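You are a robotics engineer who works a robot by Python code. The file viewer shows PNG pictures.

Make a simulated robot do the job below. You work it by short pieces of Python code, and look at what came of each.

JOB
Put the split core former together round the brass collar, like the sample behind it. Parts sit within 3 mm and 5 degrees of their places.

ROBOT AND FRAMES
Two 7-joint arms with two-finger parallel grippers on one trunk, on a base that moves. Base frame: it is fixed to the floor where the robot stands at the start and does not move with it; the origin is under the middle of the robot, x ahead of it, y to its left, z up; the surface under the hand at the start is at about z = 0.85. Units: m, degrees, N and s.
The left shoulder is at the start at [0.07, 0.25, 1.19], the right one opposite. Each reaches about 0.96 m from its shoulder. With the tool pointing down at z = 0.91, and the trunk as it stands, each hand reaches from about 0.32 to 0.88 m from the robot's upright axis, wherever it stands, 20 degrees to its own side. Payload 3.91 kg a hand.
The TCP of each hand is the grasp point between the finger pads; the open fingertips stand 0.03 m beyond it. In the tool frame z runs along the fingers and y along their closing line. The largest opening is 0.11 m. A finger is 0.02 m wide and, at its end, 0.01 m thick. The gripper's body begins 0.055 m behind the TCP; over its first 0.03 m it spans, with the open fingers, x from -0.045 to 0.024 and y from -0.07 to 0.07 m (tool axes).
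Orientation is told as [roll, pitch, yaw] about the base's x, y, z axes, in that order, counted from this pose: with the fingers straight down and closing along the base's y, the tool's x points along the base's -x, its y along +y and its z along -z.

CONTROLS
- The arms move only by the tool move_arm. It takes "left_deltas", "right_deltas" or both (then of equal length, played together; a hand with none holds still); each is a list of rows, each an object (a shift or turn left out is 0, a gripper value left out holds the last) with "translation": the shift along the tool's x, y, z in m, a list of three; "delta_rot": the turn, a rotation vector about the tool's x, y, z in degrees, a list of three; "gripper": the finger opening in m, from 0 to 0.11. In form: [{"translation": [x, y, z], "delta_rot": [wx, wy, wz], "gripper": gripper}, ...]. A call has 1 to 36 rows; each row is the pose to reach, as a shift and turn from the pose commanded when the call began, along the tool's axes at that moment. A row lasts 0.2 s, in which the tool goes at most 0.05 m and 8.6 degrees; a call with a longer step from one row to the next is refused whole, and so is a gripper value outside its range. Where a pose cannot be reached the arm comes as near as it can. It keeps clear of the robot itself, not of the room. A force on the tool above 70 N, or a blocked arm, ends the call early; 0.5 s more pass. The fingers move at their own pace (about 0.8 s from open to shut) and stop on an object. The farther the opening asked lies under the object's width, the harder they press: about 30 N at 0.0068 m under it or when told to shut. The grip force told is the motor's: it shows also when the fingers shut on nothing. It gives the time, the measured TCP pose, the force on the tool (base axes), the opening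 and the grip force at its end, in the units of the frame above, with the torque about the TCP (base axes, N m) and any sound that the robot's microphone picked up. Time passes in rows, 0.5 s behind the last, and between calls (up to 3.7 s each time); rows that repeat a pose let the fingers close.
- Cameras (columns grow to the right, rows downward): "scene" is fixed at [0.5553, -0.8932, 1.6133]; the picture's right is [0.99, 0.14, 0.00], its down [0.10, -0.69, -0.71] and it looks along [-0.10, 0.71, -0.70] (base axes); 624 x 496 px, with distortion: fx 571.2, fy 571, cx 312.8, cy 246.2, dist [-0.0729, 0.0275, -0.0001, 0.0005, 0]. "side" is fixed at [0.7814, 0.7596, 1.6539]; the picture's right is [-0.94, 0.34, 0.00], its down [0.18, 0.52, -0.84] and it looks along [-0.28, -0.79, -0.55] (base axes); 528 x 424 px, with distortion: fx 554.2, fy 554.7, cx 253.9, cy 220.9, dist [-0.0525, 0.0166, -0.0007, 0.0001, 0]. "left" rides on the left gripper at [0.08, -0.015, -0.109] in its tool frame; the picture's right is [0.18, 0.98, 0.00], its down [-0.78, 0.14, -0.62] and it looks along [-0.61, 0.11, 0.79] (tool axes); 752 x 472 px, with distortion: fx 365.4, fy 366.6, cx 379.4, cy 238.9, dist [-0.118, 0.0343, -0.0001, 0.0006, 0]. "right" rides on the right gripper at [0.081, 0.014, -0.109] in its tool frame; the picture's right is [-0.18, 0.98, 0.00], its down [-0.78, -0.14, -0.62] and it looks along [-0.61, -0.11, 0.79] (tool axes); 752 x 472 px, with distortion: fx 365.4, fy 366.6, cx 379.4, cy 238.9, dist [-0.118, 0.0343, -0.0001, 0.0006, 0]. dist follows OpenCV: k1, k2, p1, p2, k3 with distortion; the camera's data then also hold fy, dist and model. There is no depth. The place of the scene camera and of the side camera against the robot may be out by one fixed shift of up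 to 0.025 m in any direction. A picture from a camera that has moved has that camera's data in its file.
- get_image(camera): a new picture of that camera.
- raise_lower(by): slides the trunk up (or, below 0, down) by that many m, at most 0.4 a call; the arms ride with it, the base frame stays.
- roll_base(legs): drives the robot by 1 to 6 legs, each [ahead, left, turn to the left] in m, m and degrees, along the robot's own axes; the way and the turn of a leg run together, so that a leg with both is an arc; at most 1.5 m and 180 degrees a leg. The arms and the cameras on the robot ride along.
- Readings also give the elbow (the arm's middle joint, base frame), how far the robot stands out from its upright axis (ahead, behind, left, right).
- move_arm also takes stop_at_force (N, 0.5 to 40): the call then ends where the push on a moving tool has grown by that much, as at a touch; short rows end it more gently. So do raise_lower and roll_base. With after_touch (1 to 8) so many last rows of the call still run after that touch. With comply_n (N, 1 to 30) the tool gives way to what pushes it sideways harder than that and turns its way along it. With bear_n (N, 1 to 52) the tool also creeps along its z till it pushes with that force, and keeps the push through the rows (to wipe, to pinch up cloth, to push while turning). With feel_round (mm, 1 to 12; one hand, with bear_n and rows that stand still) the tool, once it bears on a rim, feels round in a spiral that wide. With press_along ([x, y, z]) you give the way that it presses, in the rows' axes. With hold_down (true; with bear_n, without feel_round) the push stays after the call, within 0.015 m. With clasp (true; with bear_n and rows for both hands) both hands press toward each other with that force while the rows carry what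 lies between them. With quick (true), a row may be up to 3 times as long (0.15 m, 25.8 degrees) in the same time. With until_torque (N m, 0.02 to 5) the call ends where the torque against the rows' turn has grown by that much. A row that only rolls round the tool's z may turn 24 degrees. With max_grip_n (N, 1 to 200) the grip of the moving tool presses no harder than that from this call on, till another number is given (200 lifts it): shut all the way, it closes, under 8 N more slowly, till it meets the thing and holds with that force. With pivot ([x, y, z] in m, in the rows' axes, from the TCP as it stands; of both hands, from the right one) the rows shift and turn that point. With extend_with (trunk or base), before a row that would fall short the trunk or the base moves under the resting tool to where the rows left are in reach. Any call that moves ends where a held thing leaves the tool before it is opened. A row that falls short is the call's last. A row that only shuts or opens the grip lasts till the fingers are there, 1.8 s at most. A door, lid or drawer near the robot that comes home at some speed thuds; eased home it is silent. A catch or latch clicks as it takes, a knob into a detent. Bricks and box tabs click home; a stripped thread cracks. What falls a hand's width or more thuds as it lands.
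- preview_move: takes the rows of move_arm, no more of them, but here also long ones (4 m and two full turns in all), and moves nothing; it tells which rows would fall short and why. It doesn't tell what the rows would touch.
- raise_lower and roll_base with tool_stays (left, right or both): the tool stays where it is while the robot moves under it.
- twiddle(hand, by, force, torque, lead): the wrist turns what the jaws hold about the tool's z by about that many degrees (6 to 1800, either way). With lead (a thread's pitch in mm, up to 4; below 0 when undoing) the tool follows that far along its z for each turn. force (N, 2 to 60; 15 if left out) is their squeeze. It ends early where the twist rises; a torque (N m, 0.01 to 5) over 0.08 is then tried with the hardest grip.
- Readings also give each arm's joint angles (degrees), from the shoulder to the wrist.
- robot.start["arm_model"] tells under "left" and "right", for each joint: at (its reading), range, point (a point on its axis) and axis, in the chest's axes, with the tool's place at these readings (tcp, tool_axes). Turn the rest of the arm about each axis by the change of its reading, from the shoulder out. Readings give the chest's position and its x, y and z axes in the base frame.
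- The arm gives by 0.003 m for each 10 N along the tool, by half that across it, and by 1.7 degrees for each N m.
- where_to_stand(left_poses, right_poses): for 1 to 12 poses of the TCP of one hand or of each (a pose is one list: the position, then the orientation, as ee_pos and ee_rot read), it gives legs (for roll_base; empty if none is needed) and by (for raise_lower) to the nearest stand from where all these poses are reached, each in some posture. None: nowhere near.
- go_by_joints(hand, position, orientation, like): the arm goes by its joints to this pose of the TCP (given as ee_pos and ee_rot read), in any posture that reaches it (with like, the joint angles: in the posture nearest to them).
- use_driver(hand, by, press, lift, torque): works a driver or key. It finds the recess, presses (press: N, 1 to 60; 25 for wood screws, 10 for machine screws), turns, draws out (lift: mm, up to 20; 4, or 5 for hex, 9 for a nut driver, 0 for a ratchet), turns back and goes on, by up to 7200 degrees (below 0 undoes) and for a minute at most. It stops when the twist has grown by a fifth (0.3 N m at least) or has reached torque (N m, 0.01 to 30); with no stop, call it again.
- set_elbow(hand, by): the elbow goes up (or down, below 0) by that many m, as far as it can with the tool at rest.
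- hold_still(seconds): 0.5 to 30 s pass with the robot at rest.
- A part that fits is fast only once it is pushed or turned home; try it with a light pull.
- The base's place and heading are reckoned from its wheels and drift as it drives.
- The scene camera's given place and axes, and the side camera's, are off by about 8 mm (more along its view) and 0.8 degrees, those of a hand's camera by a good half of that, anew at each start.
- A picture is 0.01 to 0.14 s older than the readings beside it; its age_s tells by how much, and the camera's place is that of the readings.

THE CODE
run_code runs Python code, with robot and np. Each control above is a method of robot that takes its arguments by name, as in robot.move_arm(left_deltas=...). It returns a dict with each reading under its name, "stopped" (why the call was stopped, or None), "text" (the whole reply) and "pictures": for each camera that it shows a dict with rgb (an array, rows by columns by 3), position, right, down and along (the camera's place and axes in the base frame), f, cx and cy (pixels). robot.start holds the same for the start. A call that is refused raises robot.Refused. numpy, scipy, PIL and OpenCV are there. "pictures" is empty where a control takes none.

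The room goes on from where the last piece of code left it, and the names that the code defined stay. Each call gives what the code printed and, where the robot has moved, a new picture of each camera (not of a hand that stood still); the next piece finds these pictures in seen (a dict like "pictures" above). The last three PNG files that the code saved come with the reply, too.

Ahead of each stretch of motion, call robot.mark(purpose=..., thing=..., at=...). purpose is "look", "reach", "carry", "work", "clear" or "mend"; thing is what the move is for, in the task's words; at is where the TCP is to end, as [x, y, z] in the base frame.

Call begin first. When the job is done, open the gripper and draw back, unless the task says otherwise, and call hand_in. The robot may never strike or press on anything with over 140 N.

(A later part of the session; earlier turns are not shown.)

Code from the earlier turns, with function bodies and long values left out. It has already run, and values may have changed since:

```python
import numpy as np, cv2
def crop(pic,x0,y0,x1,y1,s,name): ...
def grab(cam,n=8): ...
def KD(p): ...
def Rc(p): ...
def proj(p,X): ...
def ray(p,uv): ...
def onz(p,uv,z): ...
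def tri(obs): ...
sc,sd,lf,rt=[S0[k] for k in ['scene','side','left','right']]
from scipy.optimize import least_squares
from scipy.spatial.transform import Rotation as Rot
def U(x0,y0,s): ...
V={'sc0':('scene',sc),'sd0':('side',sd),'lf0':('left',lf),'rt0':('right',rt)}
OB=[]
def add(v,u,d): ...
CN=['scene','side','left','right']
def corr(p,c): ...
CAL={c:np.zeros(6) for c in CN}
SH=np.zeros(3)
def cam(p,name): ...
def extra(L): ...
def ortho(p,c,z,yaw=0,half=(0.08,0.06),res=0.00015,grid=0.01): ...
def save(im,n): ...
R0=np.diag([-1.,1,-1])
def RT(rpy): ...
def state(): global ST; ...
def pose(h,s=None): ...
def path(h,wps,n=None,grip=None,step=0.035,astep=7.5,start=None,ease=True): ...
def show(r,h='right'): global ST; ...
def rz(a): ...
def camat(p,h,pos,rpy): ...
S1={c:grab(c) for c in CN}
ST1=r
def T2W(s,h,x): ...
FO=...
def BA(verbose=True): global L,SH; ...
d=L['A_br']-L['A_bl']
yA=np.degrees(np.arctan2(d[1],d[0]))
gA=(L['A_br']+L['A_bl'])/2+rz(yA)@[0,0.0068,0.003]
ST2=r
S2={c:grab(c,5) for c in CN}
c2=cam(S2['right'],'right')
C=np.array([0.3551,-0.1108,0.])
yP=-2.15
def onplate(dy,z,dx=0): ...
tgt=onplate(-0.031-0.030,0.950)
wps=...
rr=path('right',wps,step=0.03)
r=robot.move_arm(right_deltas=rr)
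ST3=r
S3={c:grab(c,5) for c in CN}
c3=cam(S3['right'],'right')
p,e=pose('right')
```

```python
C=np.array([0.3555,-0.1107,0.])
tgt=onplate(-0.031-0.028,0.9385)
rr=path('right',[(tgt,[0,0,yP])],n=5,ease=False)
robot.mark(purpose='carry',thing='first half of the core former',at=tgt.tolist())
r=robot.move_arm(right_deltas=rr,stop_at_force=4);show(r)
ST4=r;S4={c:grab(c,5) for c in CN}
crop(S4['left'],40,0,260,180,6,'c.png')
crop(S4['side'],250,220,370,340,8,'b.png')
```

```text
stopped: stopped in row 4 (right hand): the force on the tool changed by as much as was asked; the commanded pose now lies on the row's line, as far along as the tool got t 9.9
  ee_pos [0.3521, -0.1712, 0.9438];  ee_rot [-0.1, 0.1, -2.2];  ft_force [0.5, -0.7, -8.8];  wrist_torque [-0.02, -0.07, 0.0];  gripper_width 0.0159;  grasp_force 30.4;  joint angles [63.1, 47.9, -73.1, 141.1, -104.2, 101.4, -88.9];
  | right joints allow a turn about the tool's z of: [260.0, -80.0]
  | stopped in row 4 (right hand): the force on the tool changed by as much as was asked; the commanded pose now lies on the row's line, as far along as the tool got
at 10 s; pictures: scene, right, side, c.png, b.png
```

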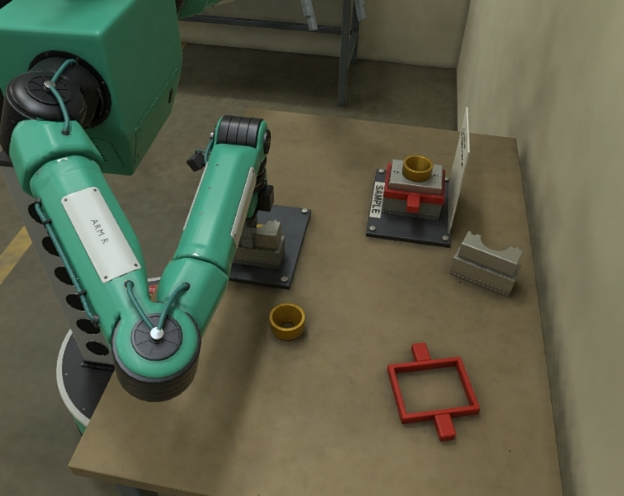

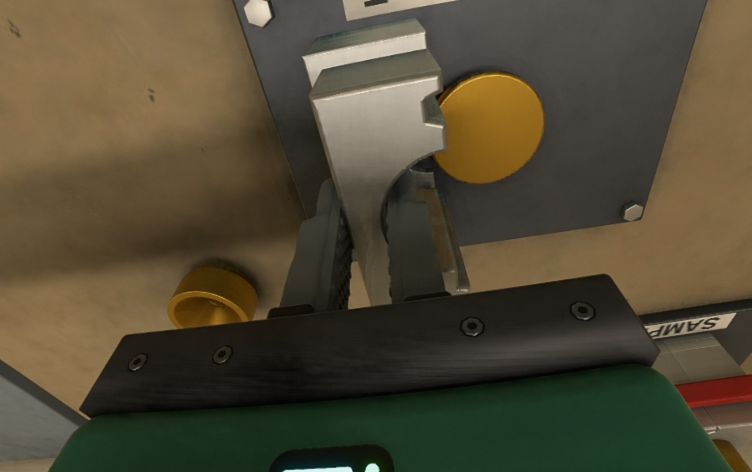

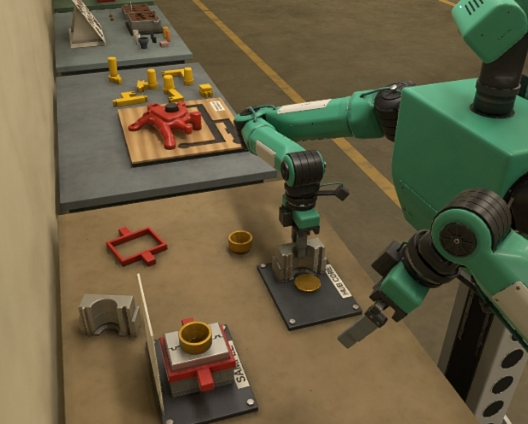

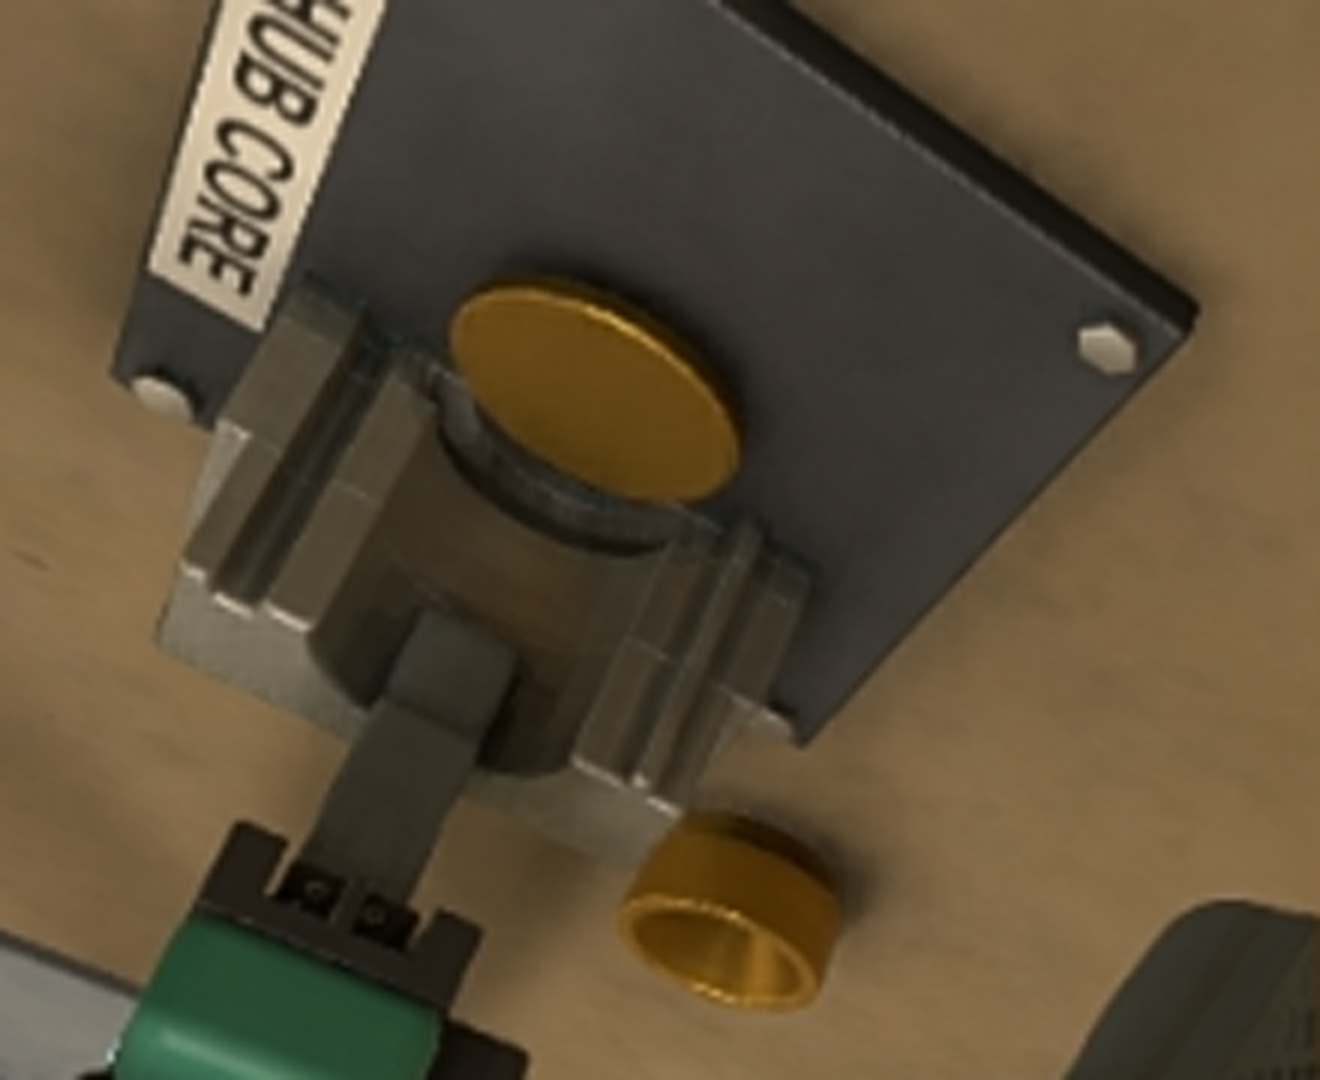

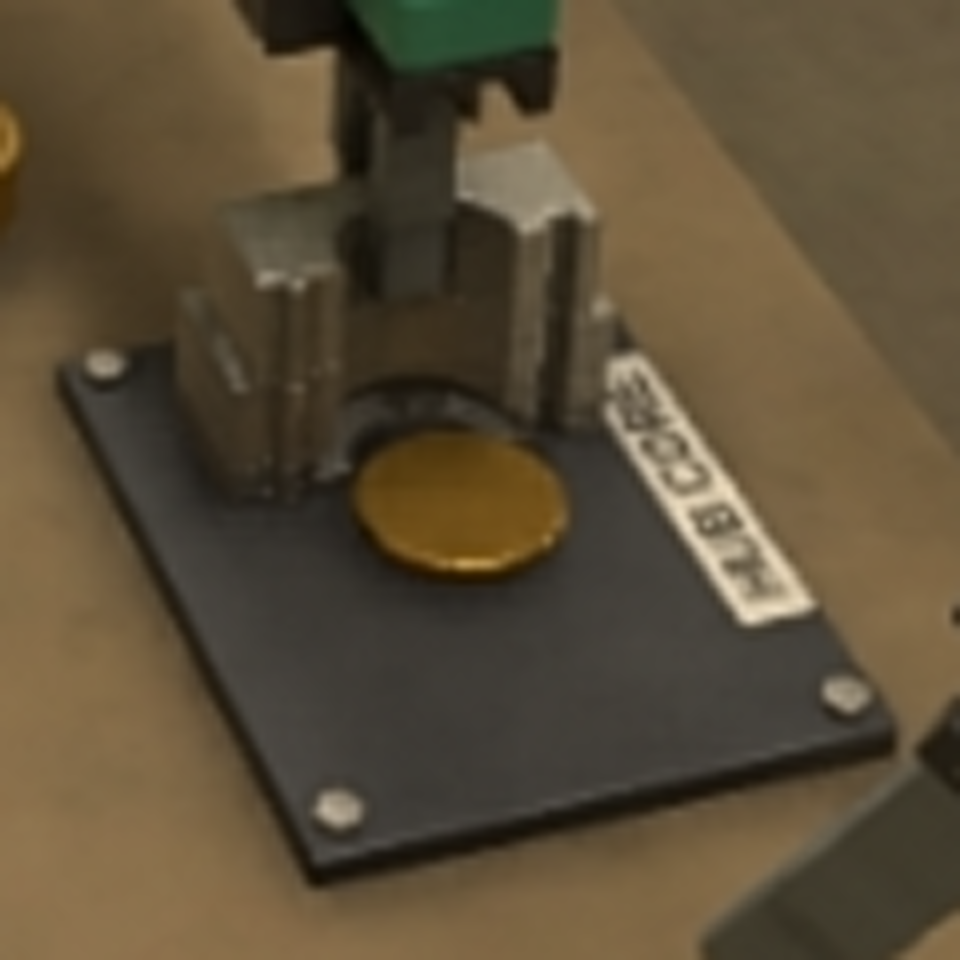

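```python
tgt=onplate(-0.031+0.002,0.9422)
rr=path('right',[(onplate(-0.055,0.9424),[0,0,yP]),(tgt,[0,0,yP])],n=8,ease=False)
robot.mark(purpose='carry',thing='first half of the core former',at=onplate(-0.031,0.9422).tolist())
r=robot.move_arm(right_deltas=rr,stop_at_force=12);show(r)
ST5=r;S5={c:grab(c,5) for c in CN}
p,e=pose('right');print(rz(-yP)@(p-C))
c5=cam(S5['right'],'right')
save(ortho(c5,C,p[2]-0.0039,yP,res=0.00012),'a.png')
crop(S5['left'],40,0,260,180,6,'c.png')
crop(S5['side'],250,220,370,340,8,'b.png')
```

```text
stopped: stopped in row 8 (right hand): the force on the tool changed by as much as was asked; the commanded pose now lies on the row's line, as far along as the tool got t 12.3
  ee_pos [0.3528, -0.1407, 0.9439];  ee_rot [0.1, 0.1, -2.1];  ft_force [-1.5, 0.7, -4.5];  wrist_torque [-0.08, -0.02, 0.02];  gripper_width 0.0159;  grasp_force 30.1;  joint angles [66.4, 42.8, -77.1, 139.5, -104.1, 100.6, -84.7];
  | right joints allow a turn about the tool's z of: [260.0, -90.0]
  | stopped in row 8 (right hand): the force on the tool changed by as much as was asked; the commanded pose now lies on the row's line, as far along as the tool got
[-0.0016 -0.0301  0.9439]
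at 12 s; pictures: scene, right, side, a.png, c.png, b.png
```

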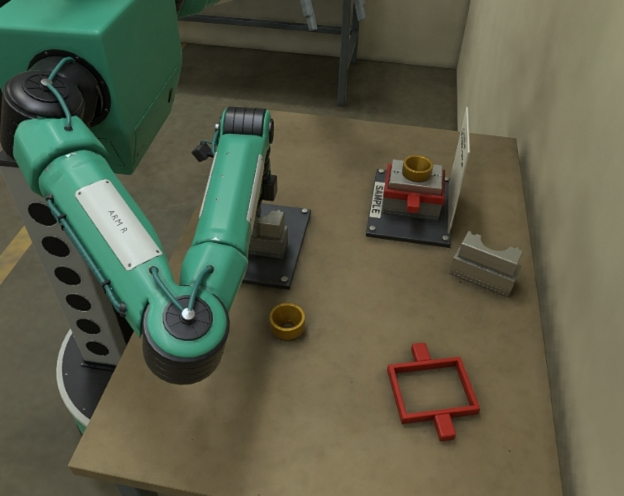

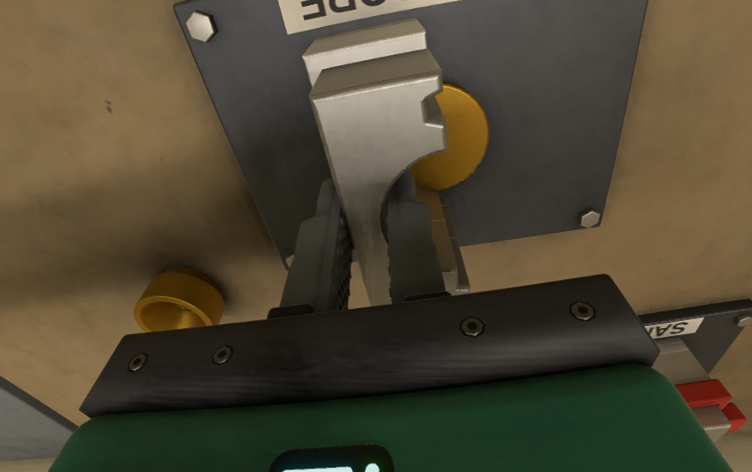

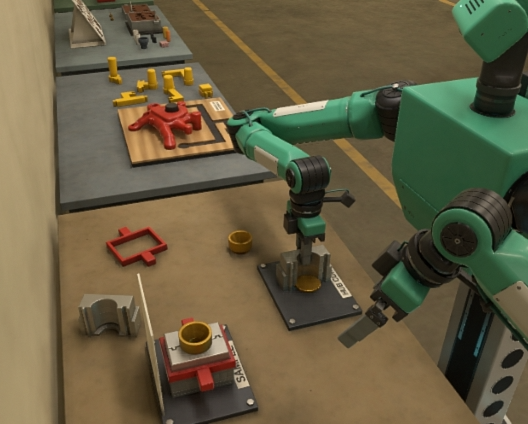

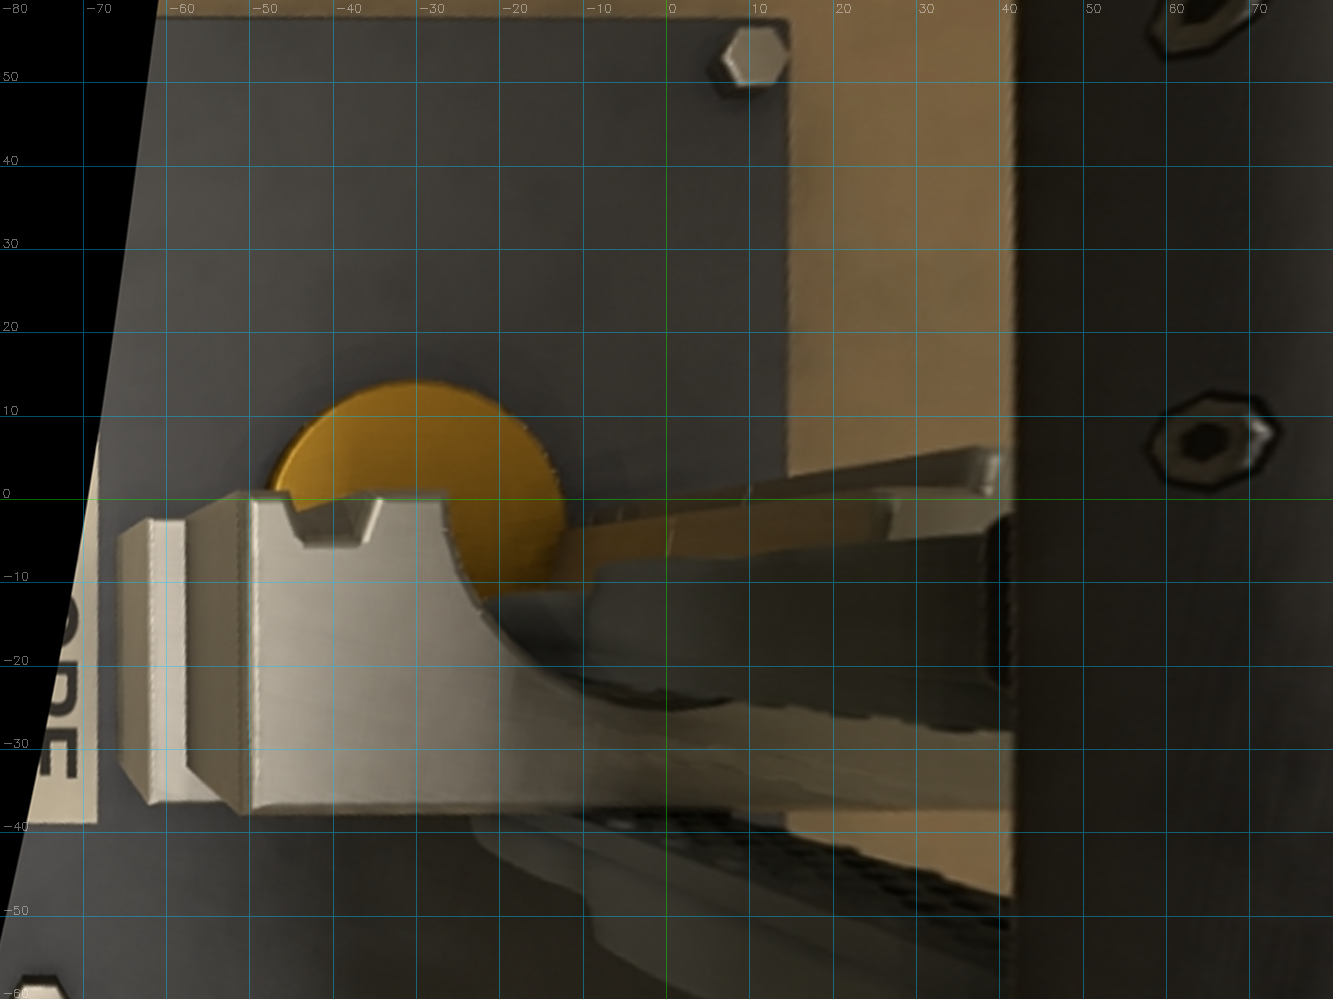

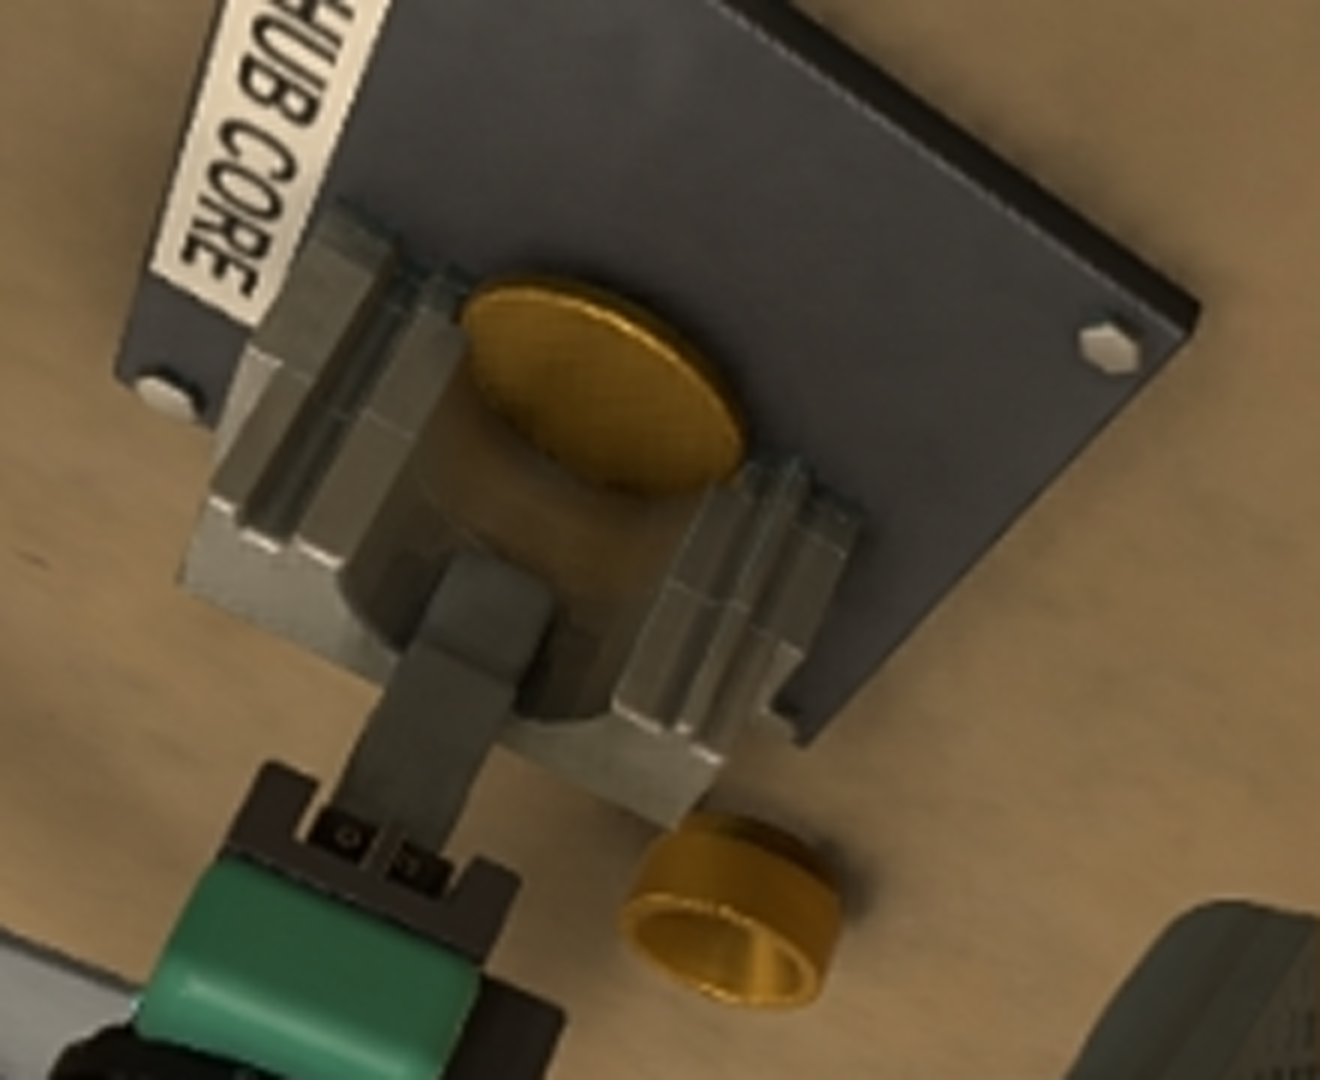

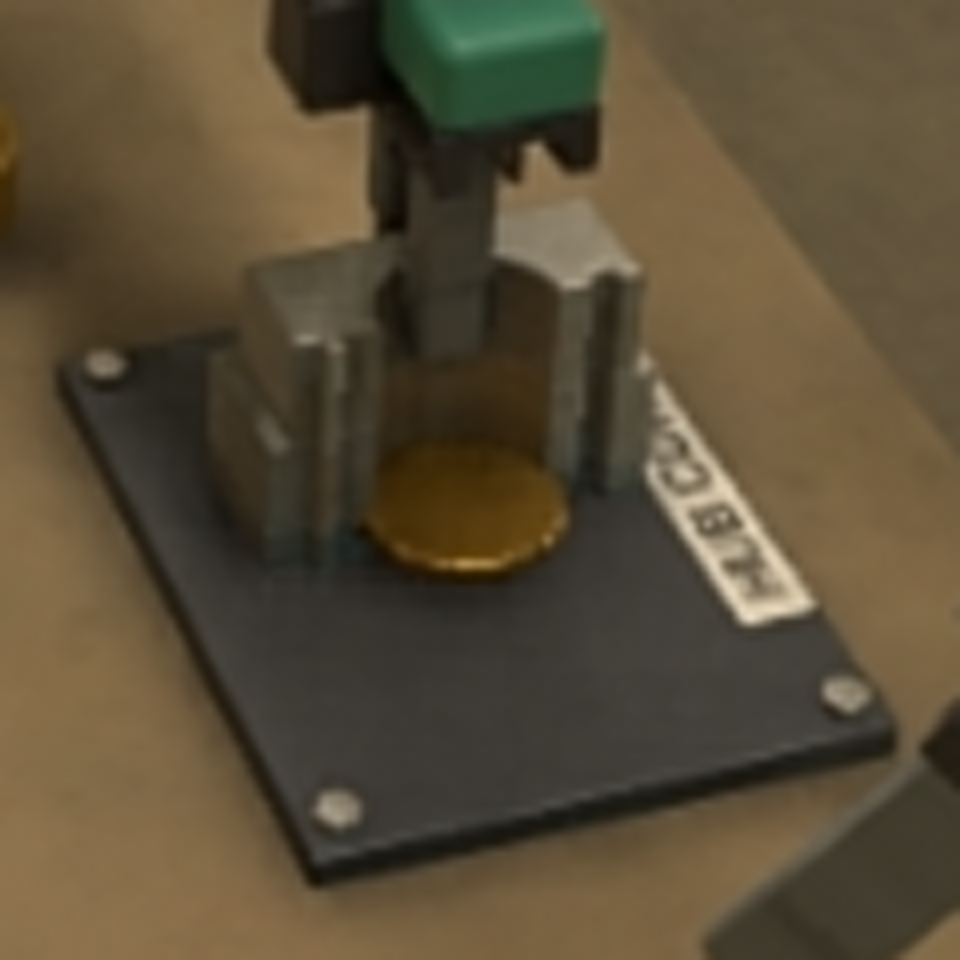

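```python
def _ht(h):
    p0,r0=pose(h,robot.start);Ra=RT(r0);q=robot.start['pictures'][h]
    return Ra.T@(q['position']-p0),Rc(q)@Ra
HT={h:_ht(h) for h in('left','right')}
def now(h='right',q=None):
    q=q or robot.get_image(camera=h)['pictures'][h]
    t,M=HT[h];Ra=Rc(q).T@M
    return q['position']-Ra@t,Rot.from_matrix(Ra@R0).as_euler('xyz',degrees=True)
for s,S in[(ST1,S1),(ST2,S2),(ST3,S3),(ST4,S4),(ST5,S5)]:print(pose('right',s),now('right',S['right']))
csc,csd=cam(sc,'scene'),cam(sd,'side')
print('table edge',onz(csc,[(516,139),(538,300),(560,490)],0.851),onz(csd,[(57,216),(65,420)],0.851))
d=L['B_br']-L['B_bl'];yB=np.degrees(np.arctan2(d[1],d[0]));d2=L['B_fr']-L['B_fl'];print(yB,np.degrees(np.arctan2(d2[1],d2[0])))
yB=-22.1
gB=(L['B_br']+L['B_bl'])/2+rz(yB)@[0,0.0075,0.003];print(gB)
p,e=now()
rr=[{'gripper':0.04}]+path('right',[(p+[0,0,0.045],[0,0,yP]),(p+[0.07,-0.01,0.075],[0,0,-5]),(gB+[-0.08,-0.012,0.085],[0,0,-20]),(gB+[0,0,0.055],[0,0,yB])],start=(p,e),grip=0.045,step=0.04)
print(len(rr),robot.preview_move(right_deltas=rr)['text'])
```

```text
(array([ 0.3734, -0.4474,  0.9867]), array([ 0.,  0., 23.])) (array([ 0.373 , -0.4467,  0.9871]), array([-0.1919,  0.0691, 22.8935]))
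(array([ 0.376 , -0.4474,  0.9319]), array([ 0. ,  0.1, 22.8])) (array([ 0.3761, -0.4474,  0.9323]), array([-0.1694,  0.1478, 22.7303]))
(array([ 0.3525, -0.1713,  0.9515]), array([ 0.2, -0.4, -2.1])) (array([ 0.3523, -0.1721,  0.9502]), array([ 0.0382, -0.2286, -2.077 ]))
(array([ 0.3521, -0.1712,  0.9438]), array([-0.1,  0.1, -2.2])) (array([ 0.3535, -0.1704,  0.9443]), array([-0.1566,  0.0634, -2.132 ]))
(array([ 0.3528, -0.1407,  0.9439]), array([ 0.1,  0.1, -2.1])) (array([ 0.3548, -0.1404,  0.9434]), array([-0.0622,  0.0189, -2.0978]))
table edge [[ 0.9105  0.3529  0.851 ]
 [ 0.8893 -0.1812  0.851 ]
 [ 0.8734 -0.537   0.851 ]] [[ 0.8749 -0.6187  0.851 ]
 [ 0.9004  0.0687  0.851 ]]
-22.35495165511624 -21.628527685477163
[ 0.7867 -0.1451  0.9308]
16 every row is in reach
at 12 s; pictures: scene, side
```

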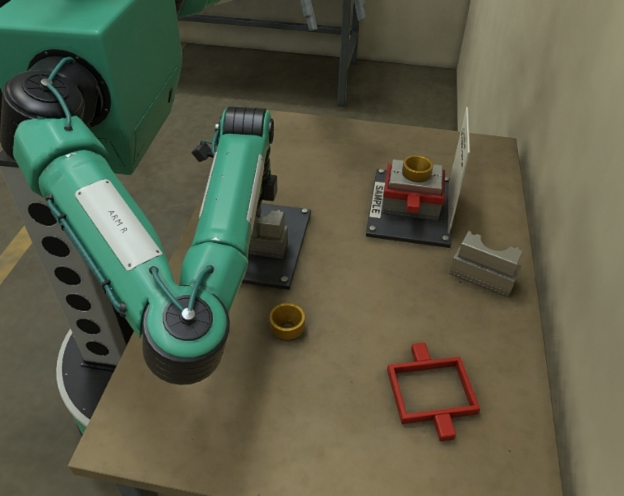

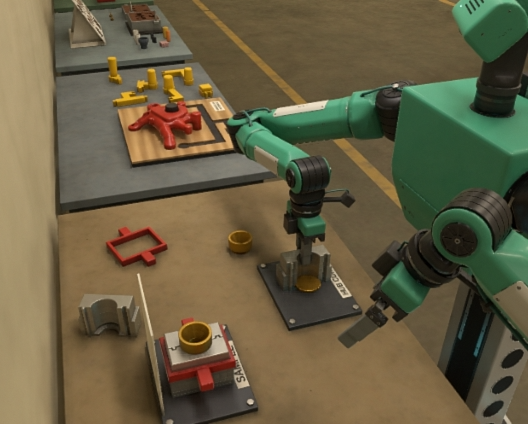

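```python
p,e=now()
up=p+[0.002,0,0.045]
rr=[{'gripper':0.04}]+path('right',[(up,[0,0,yP])],start=(p,e),grip=0.045,n=3,ease=False)
robot.mark(purpose='clear',thing='first half of the core former',at=up.tolist())
r=robot.move_arm(right_deltas=rr);show(r)
assert r['stopped'] is None
pre=gB+[0,0,0.055]
rr=path('right',[(up+[0.07,-0.01,0.025],[0,0,-5]),(gB+[-0.08,-0.015,0.082],[0,0,-20]),(pre,[0,0,yB])],start=(up,np.array([0,0,yP])),step=0.042)
robot.mark(purpose='reach',thing='second half of the core former',at=pre.tolist())
r=robot.move_arm(right_deltas=rr);show(r)
S6={c:grab(c,5) for c in CN};print(now())
c6=cam(S6['right'],'right')
save(ortho(c6,gB+rz(yB)@[0,0.032,0],0.928,yB,res=0.00012),'a.png')
crop(S6['left'],40,0,260,180,6,'c.png')
crop(S6['scene'],205,175,325,295,9,'b.png')
```

```text
stopped: None t 14.4
  ee_pos [0.3569, -0.1423, 0.9881];  ee_rot [0.0, 0.2, -2.1];  ft_force [-0.1, 0.1, 0.7];  wrist_torque [-0.02, -0.02, -0.04];  gripper_width 0.0446;  grasp_force 0.0;  joint angles [73.4, 42.6, -75.6, 139.9, -95.7, 101.2, -82.9];
  | right joints allow a turn about the tool's z of: [250.0, -90.0]
stopped: None t 17.4
  ee_pos [0.7863, -0.1486, 0.9844];  ee_rot [-0.1, 0.0, -22.2];  ft_force [0.1, 0.6, 0.5];  wrist_torque [0.03, -0.01, -0.01];  gripper_width 0.0446;  grasp_force 0.1;  joint angles [83.7, 14.7, -77.0, 48.6, -102.2, 94.3, -125.2];
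  | right joints allow a turn about the tool's z of: [300.0, -40.0]
(array([ 0.7857, -0.1494,  0.984 ]), array([ -0.3511,   0.0506, -22.0875]))
at 17 s; pictures: scene, right, side, a.png, c.png, b.png
```

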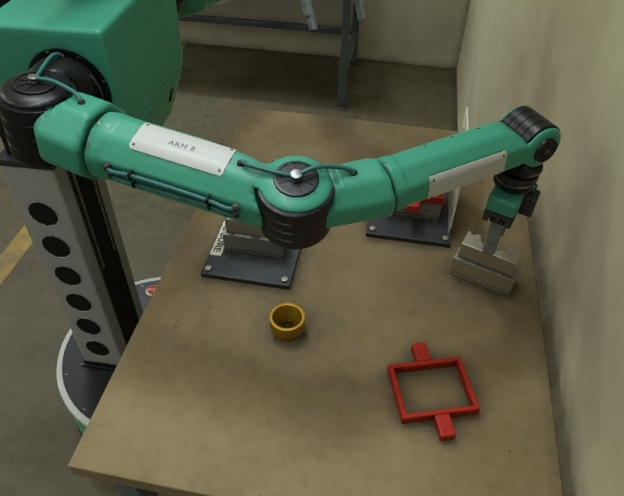

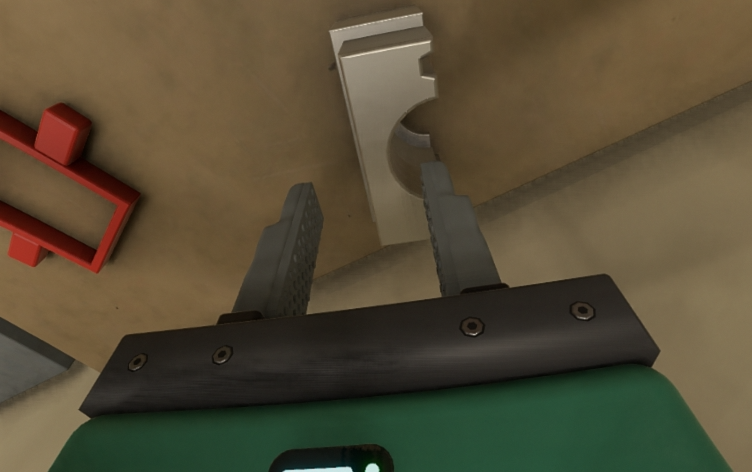

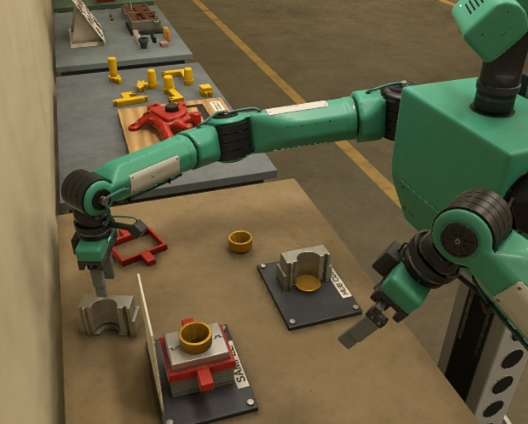

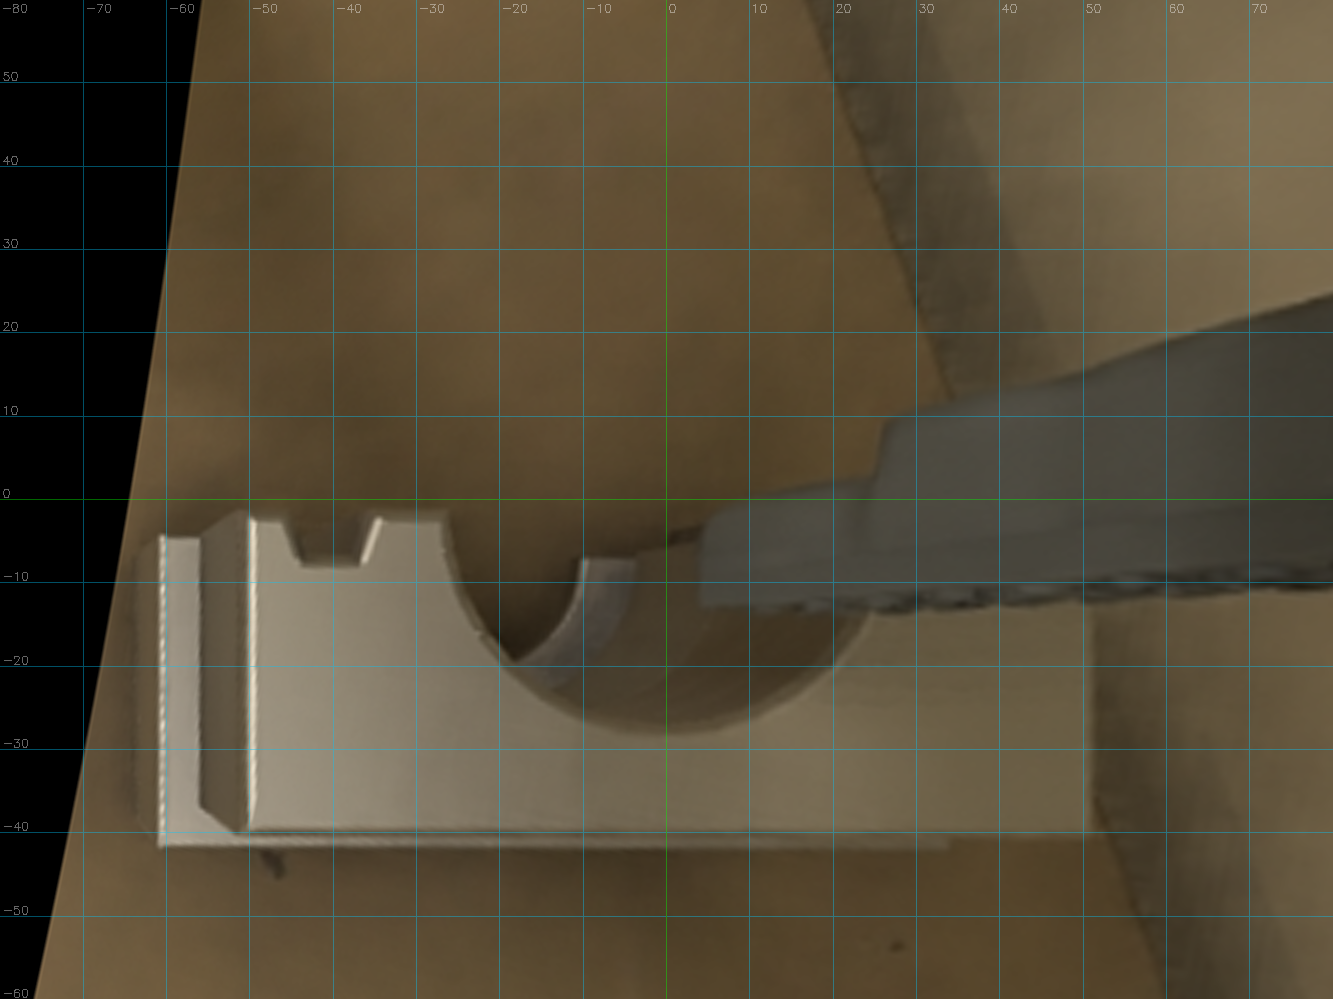

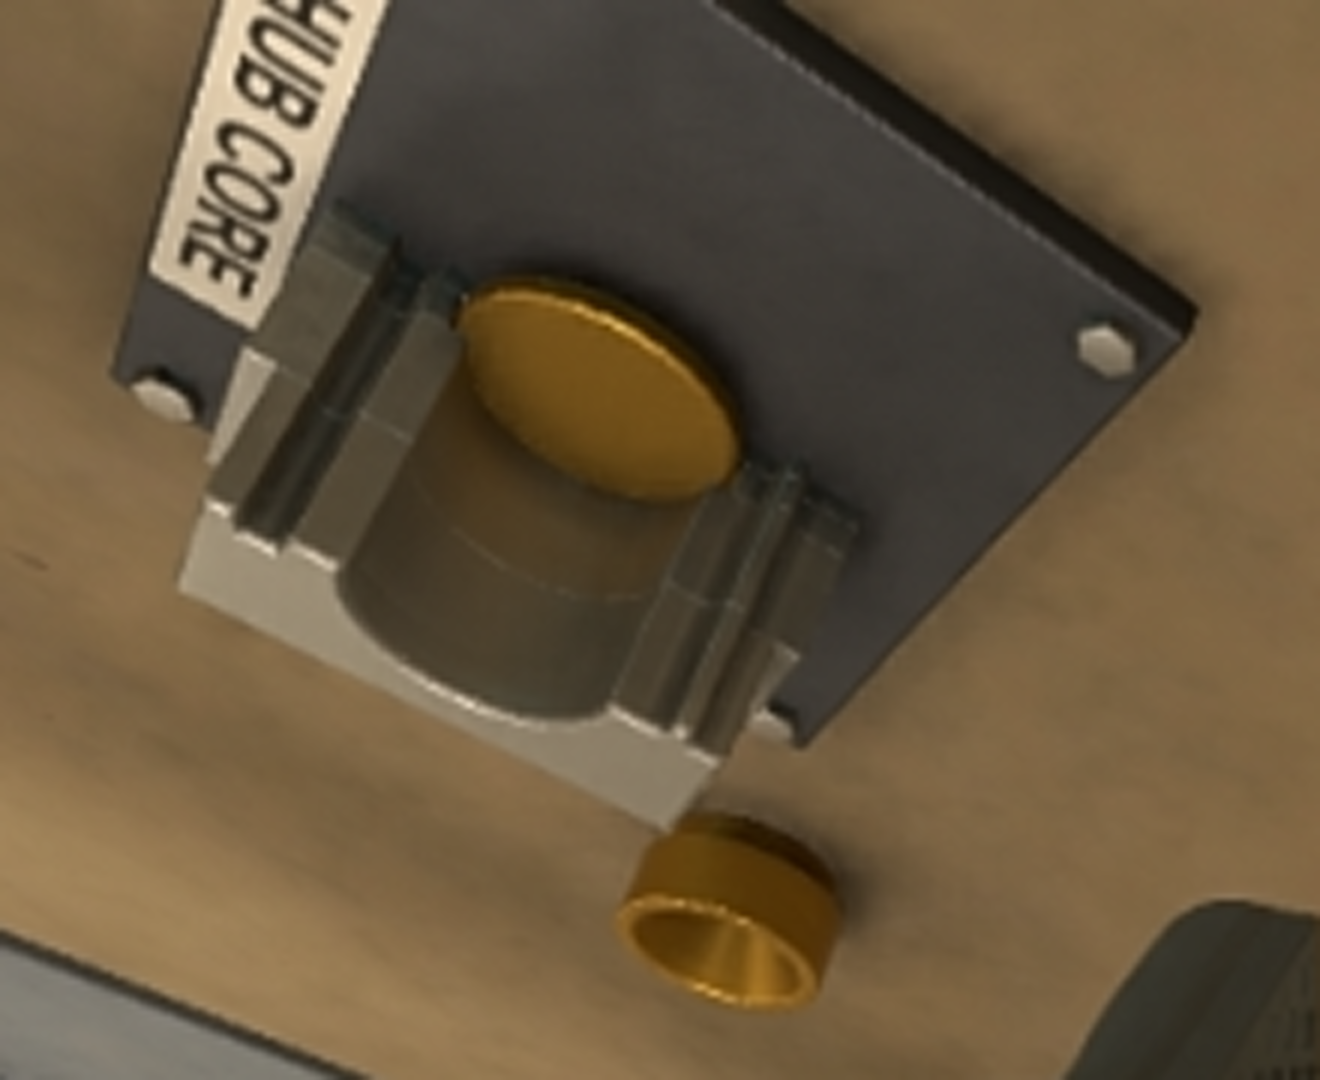

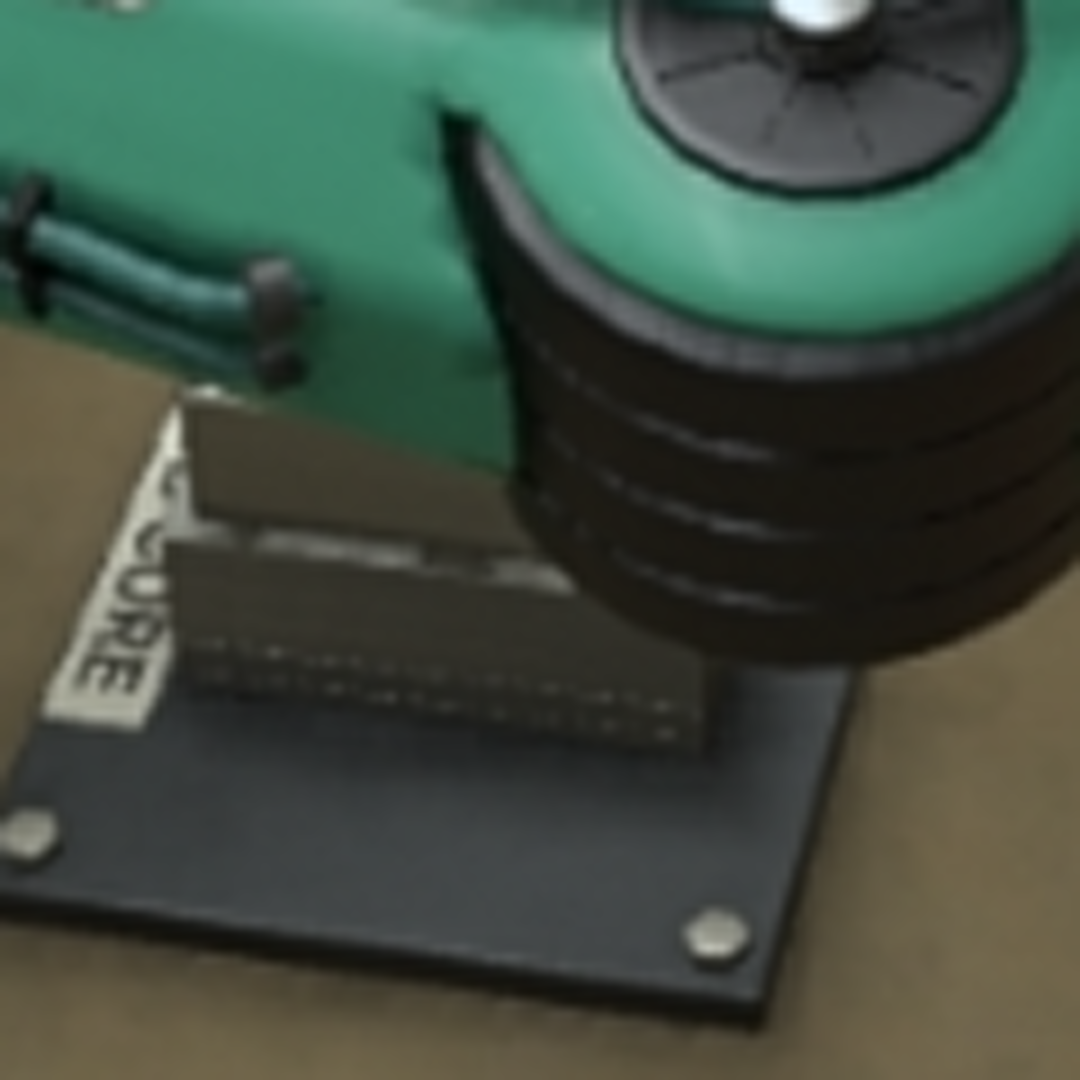

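```python
yB=-22.4;gB=gB+rz(yB)@[0.0001,-0.0003,0];gB[2]=0.9315
rr=path('right',[(gB,[0,0,yB])],step=0.022,start=now())
rr.append(dict(rr[-1],gripper=0.0))
robot.mark(purpose='reach',thing='second half of the core former',at=gB.tolist())
r=robot.move_arm(right_deltas=rr);show(r)
S7={c:grab(c,5) for c in CN};p,e=now();print(p,e)
c7=cam(S7['right'],'right')
save(ortho(c7,p+rz(e[2])@[0,0.032,0],0.928,e[2],res=0.00012),'a.png')
yQ=yP-180
tgt=onplate(0.031+0.030,0.952)
wps=[(p+[-0.004,-0.003,0.035],[0,0,yB-1]),(np.array([0.72,-0.175,1.015]),[0,0,-40]),(np.array([0.56,-0.16,1.04]),[0,0,-110]),(np.array([0.41,-0.07,1.035]),[0,0,-172]),(tgt+[0.002,0.003,0.05],[0,0,yQ]),(tgt,[0,0,yQ])]
rr=path('right',wps,step=0.035,astep=7.8,start=(p,e))
print(len(rr),robot.preview_move(right_deltas=rr)['text'])
```

```text
stopped: None t 19.2
  ee_pos [0.7874, -0.142, 0.9324];  ee_rot [0.1, -0.1, -22.5];  ft_force [-1.9, 0.0, 0.4];  wrist_torque [-0.15, -0.12, 0.02];  gripper_width 0.0155;  grasp_force 29.6;  joint angles [80.2, 13.4, -78.3, 46.4, -103.4, 89.8, -125.5];
  | right joints allow a turn about the tool's z of: [300.0, -40.0]
[ 0.7882 -0.1433  0.9319] [ -0.0433  -0.1234 -22.5454]
26 every row is in reach
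at 19 s; pictures: scene, right, side, a.png
```

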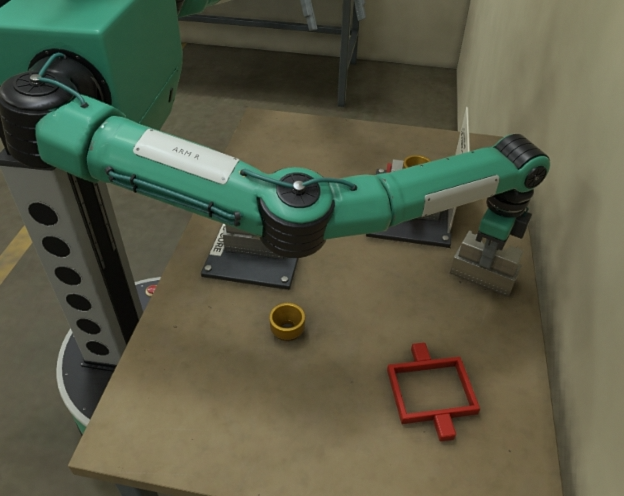

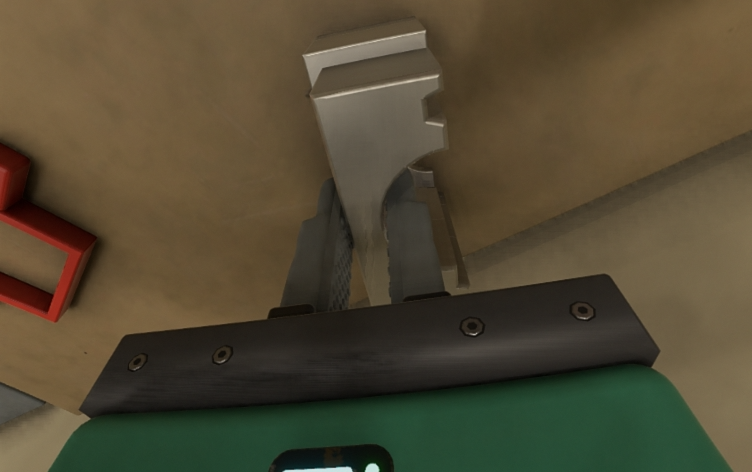

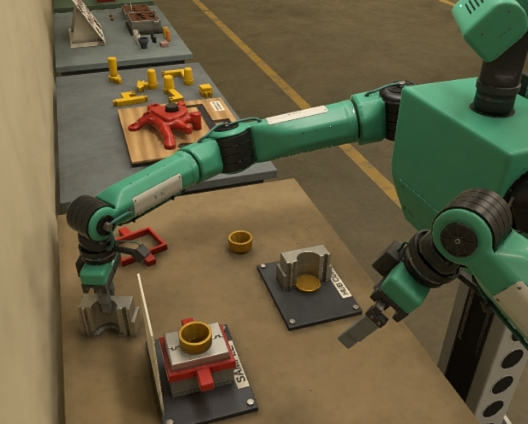

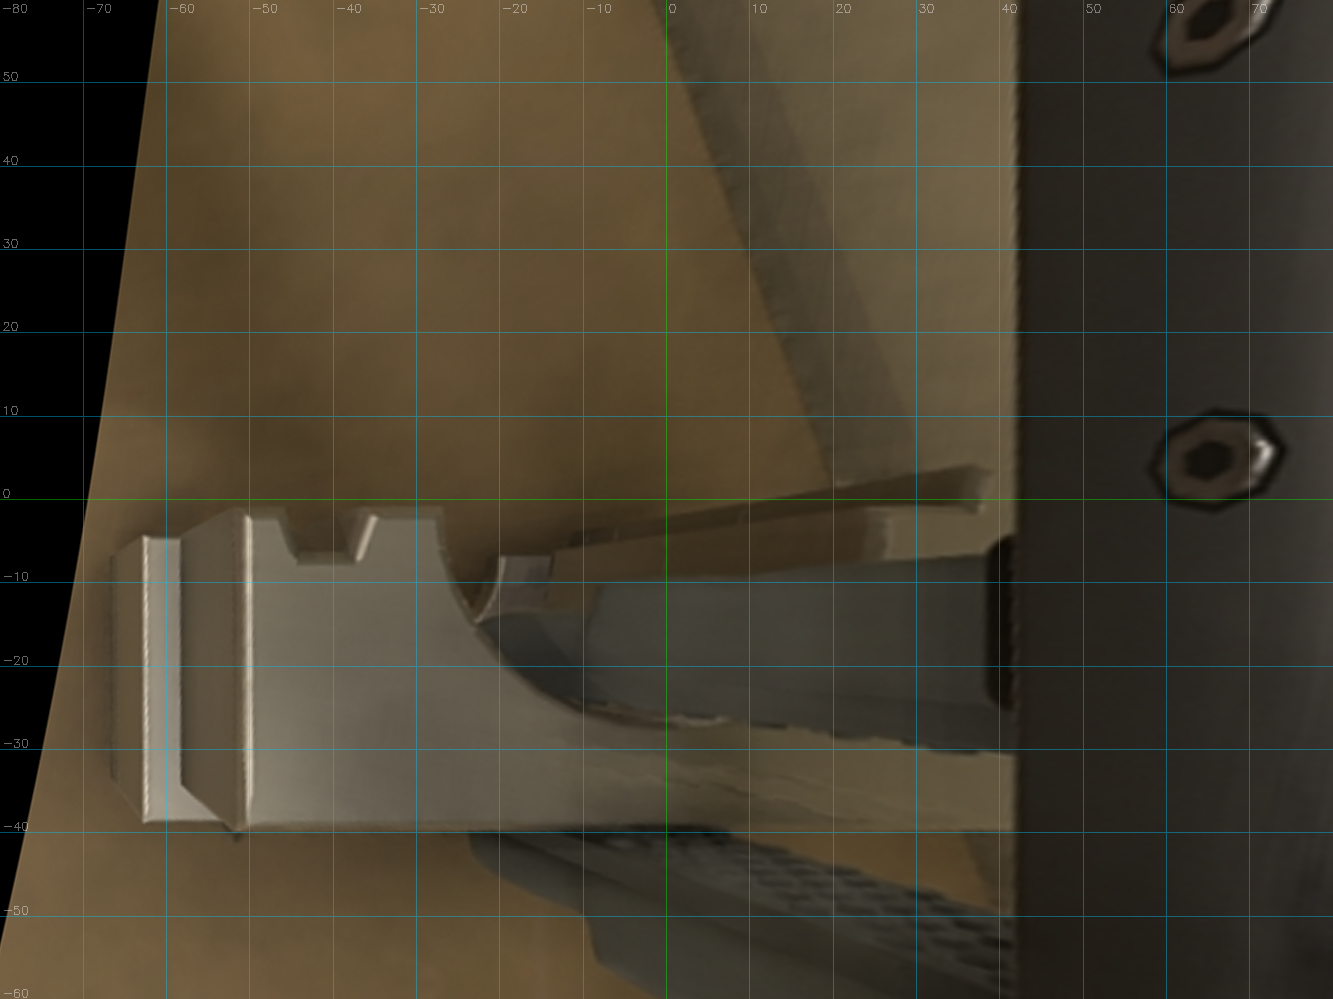

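```python
robot.mark(purpose='carry',thing='second half of the core former',at=tgt.tolist())
r=robot.move_arm(right_deltas=rr);show(r)
S8={c:grab(c,5) for c in CN};p,e=now();print(p,e,rz(-yP)@(p-C))
c8=cam(S8['right'],'right')
save(ortho(c8,C,p[2]-0.0039,yP,half=(0.08,0.075),res=0.00014),'a.png')
save(ortho(c8,C,0.9395,yP,half=(0.08,0.075),res=0.00014),'b.png')
save(ortho(c8,C,0.8723,yP,half=(0.11,0.125),res=0.00022),'c.png')
```

```text
stopped: None t 24.9
  ee_pos [0.3586, -0.0503, 0.9522];  ee_rot [-0.7, 0.2, 178.2];  ft_force [0.7, -0.3, -8.8];  wrist_torque [0.06, 0.03, -0.01];  gripper_width 0.0156;  grasp_force 29.7;  joint angles [76.0, 27.2, -86.1, 132.5, -101.5, 95.9, 106.2];
  | right joints allow a turn about the tool's z of: [70.0, -280.0]
[ 0.3562 -0.0518  0.9528] [ -0.8767   0.1542 178.0578] [-0.0016  0.0589  0.9528]
at 25 s; pictures: scene, right, side, a.png, b.png, c.png
```

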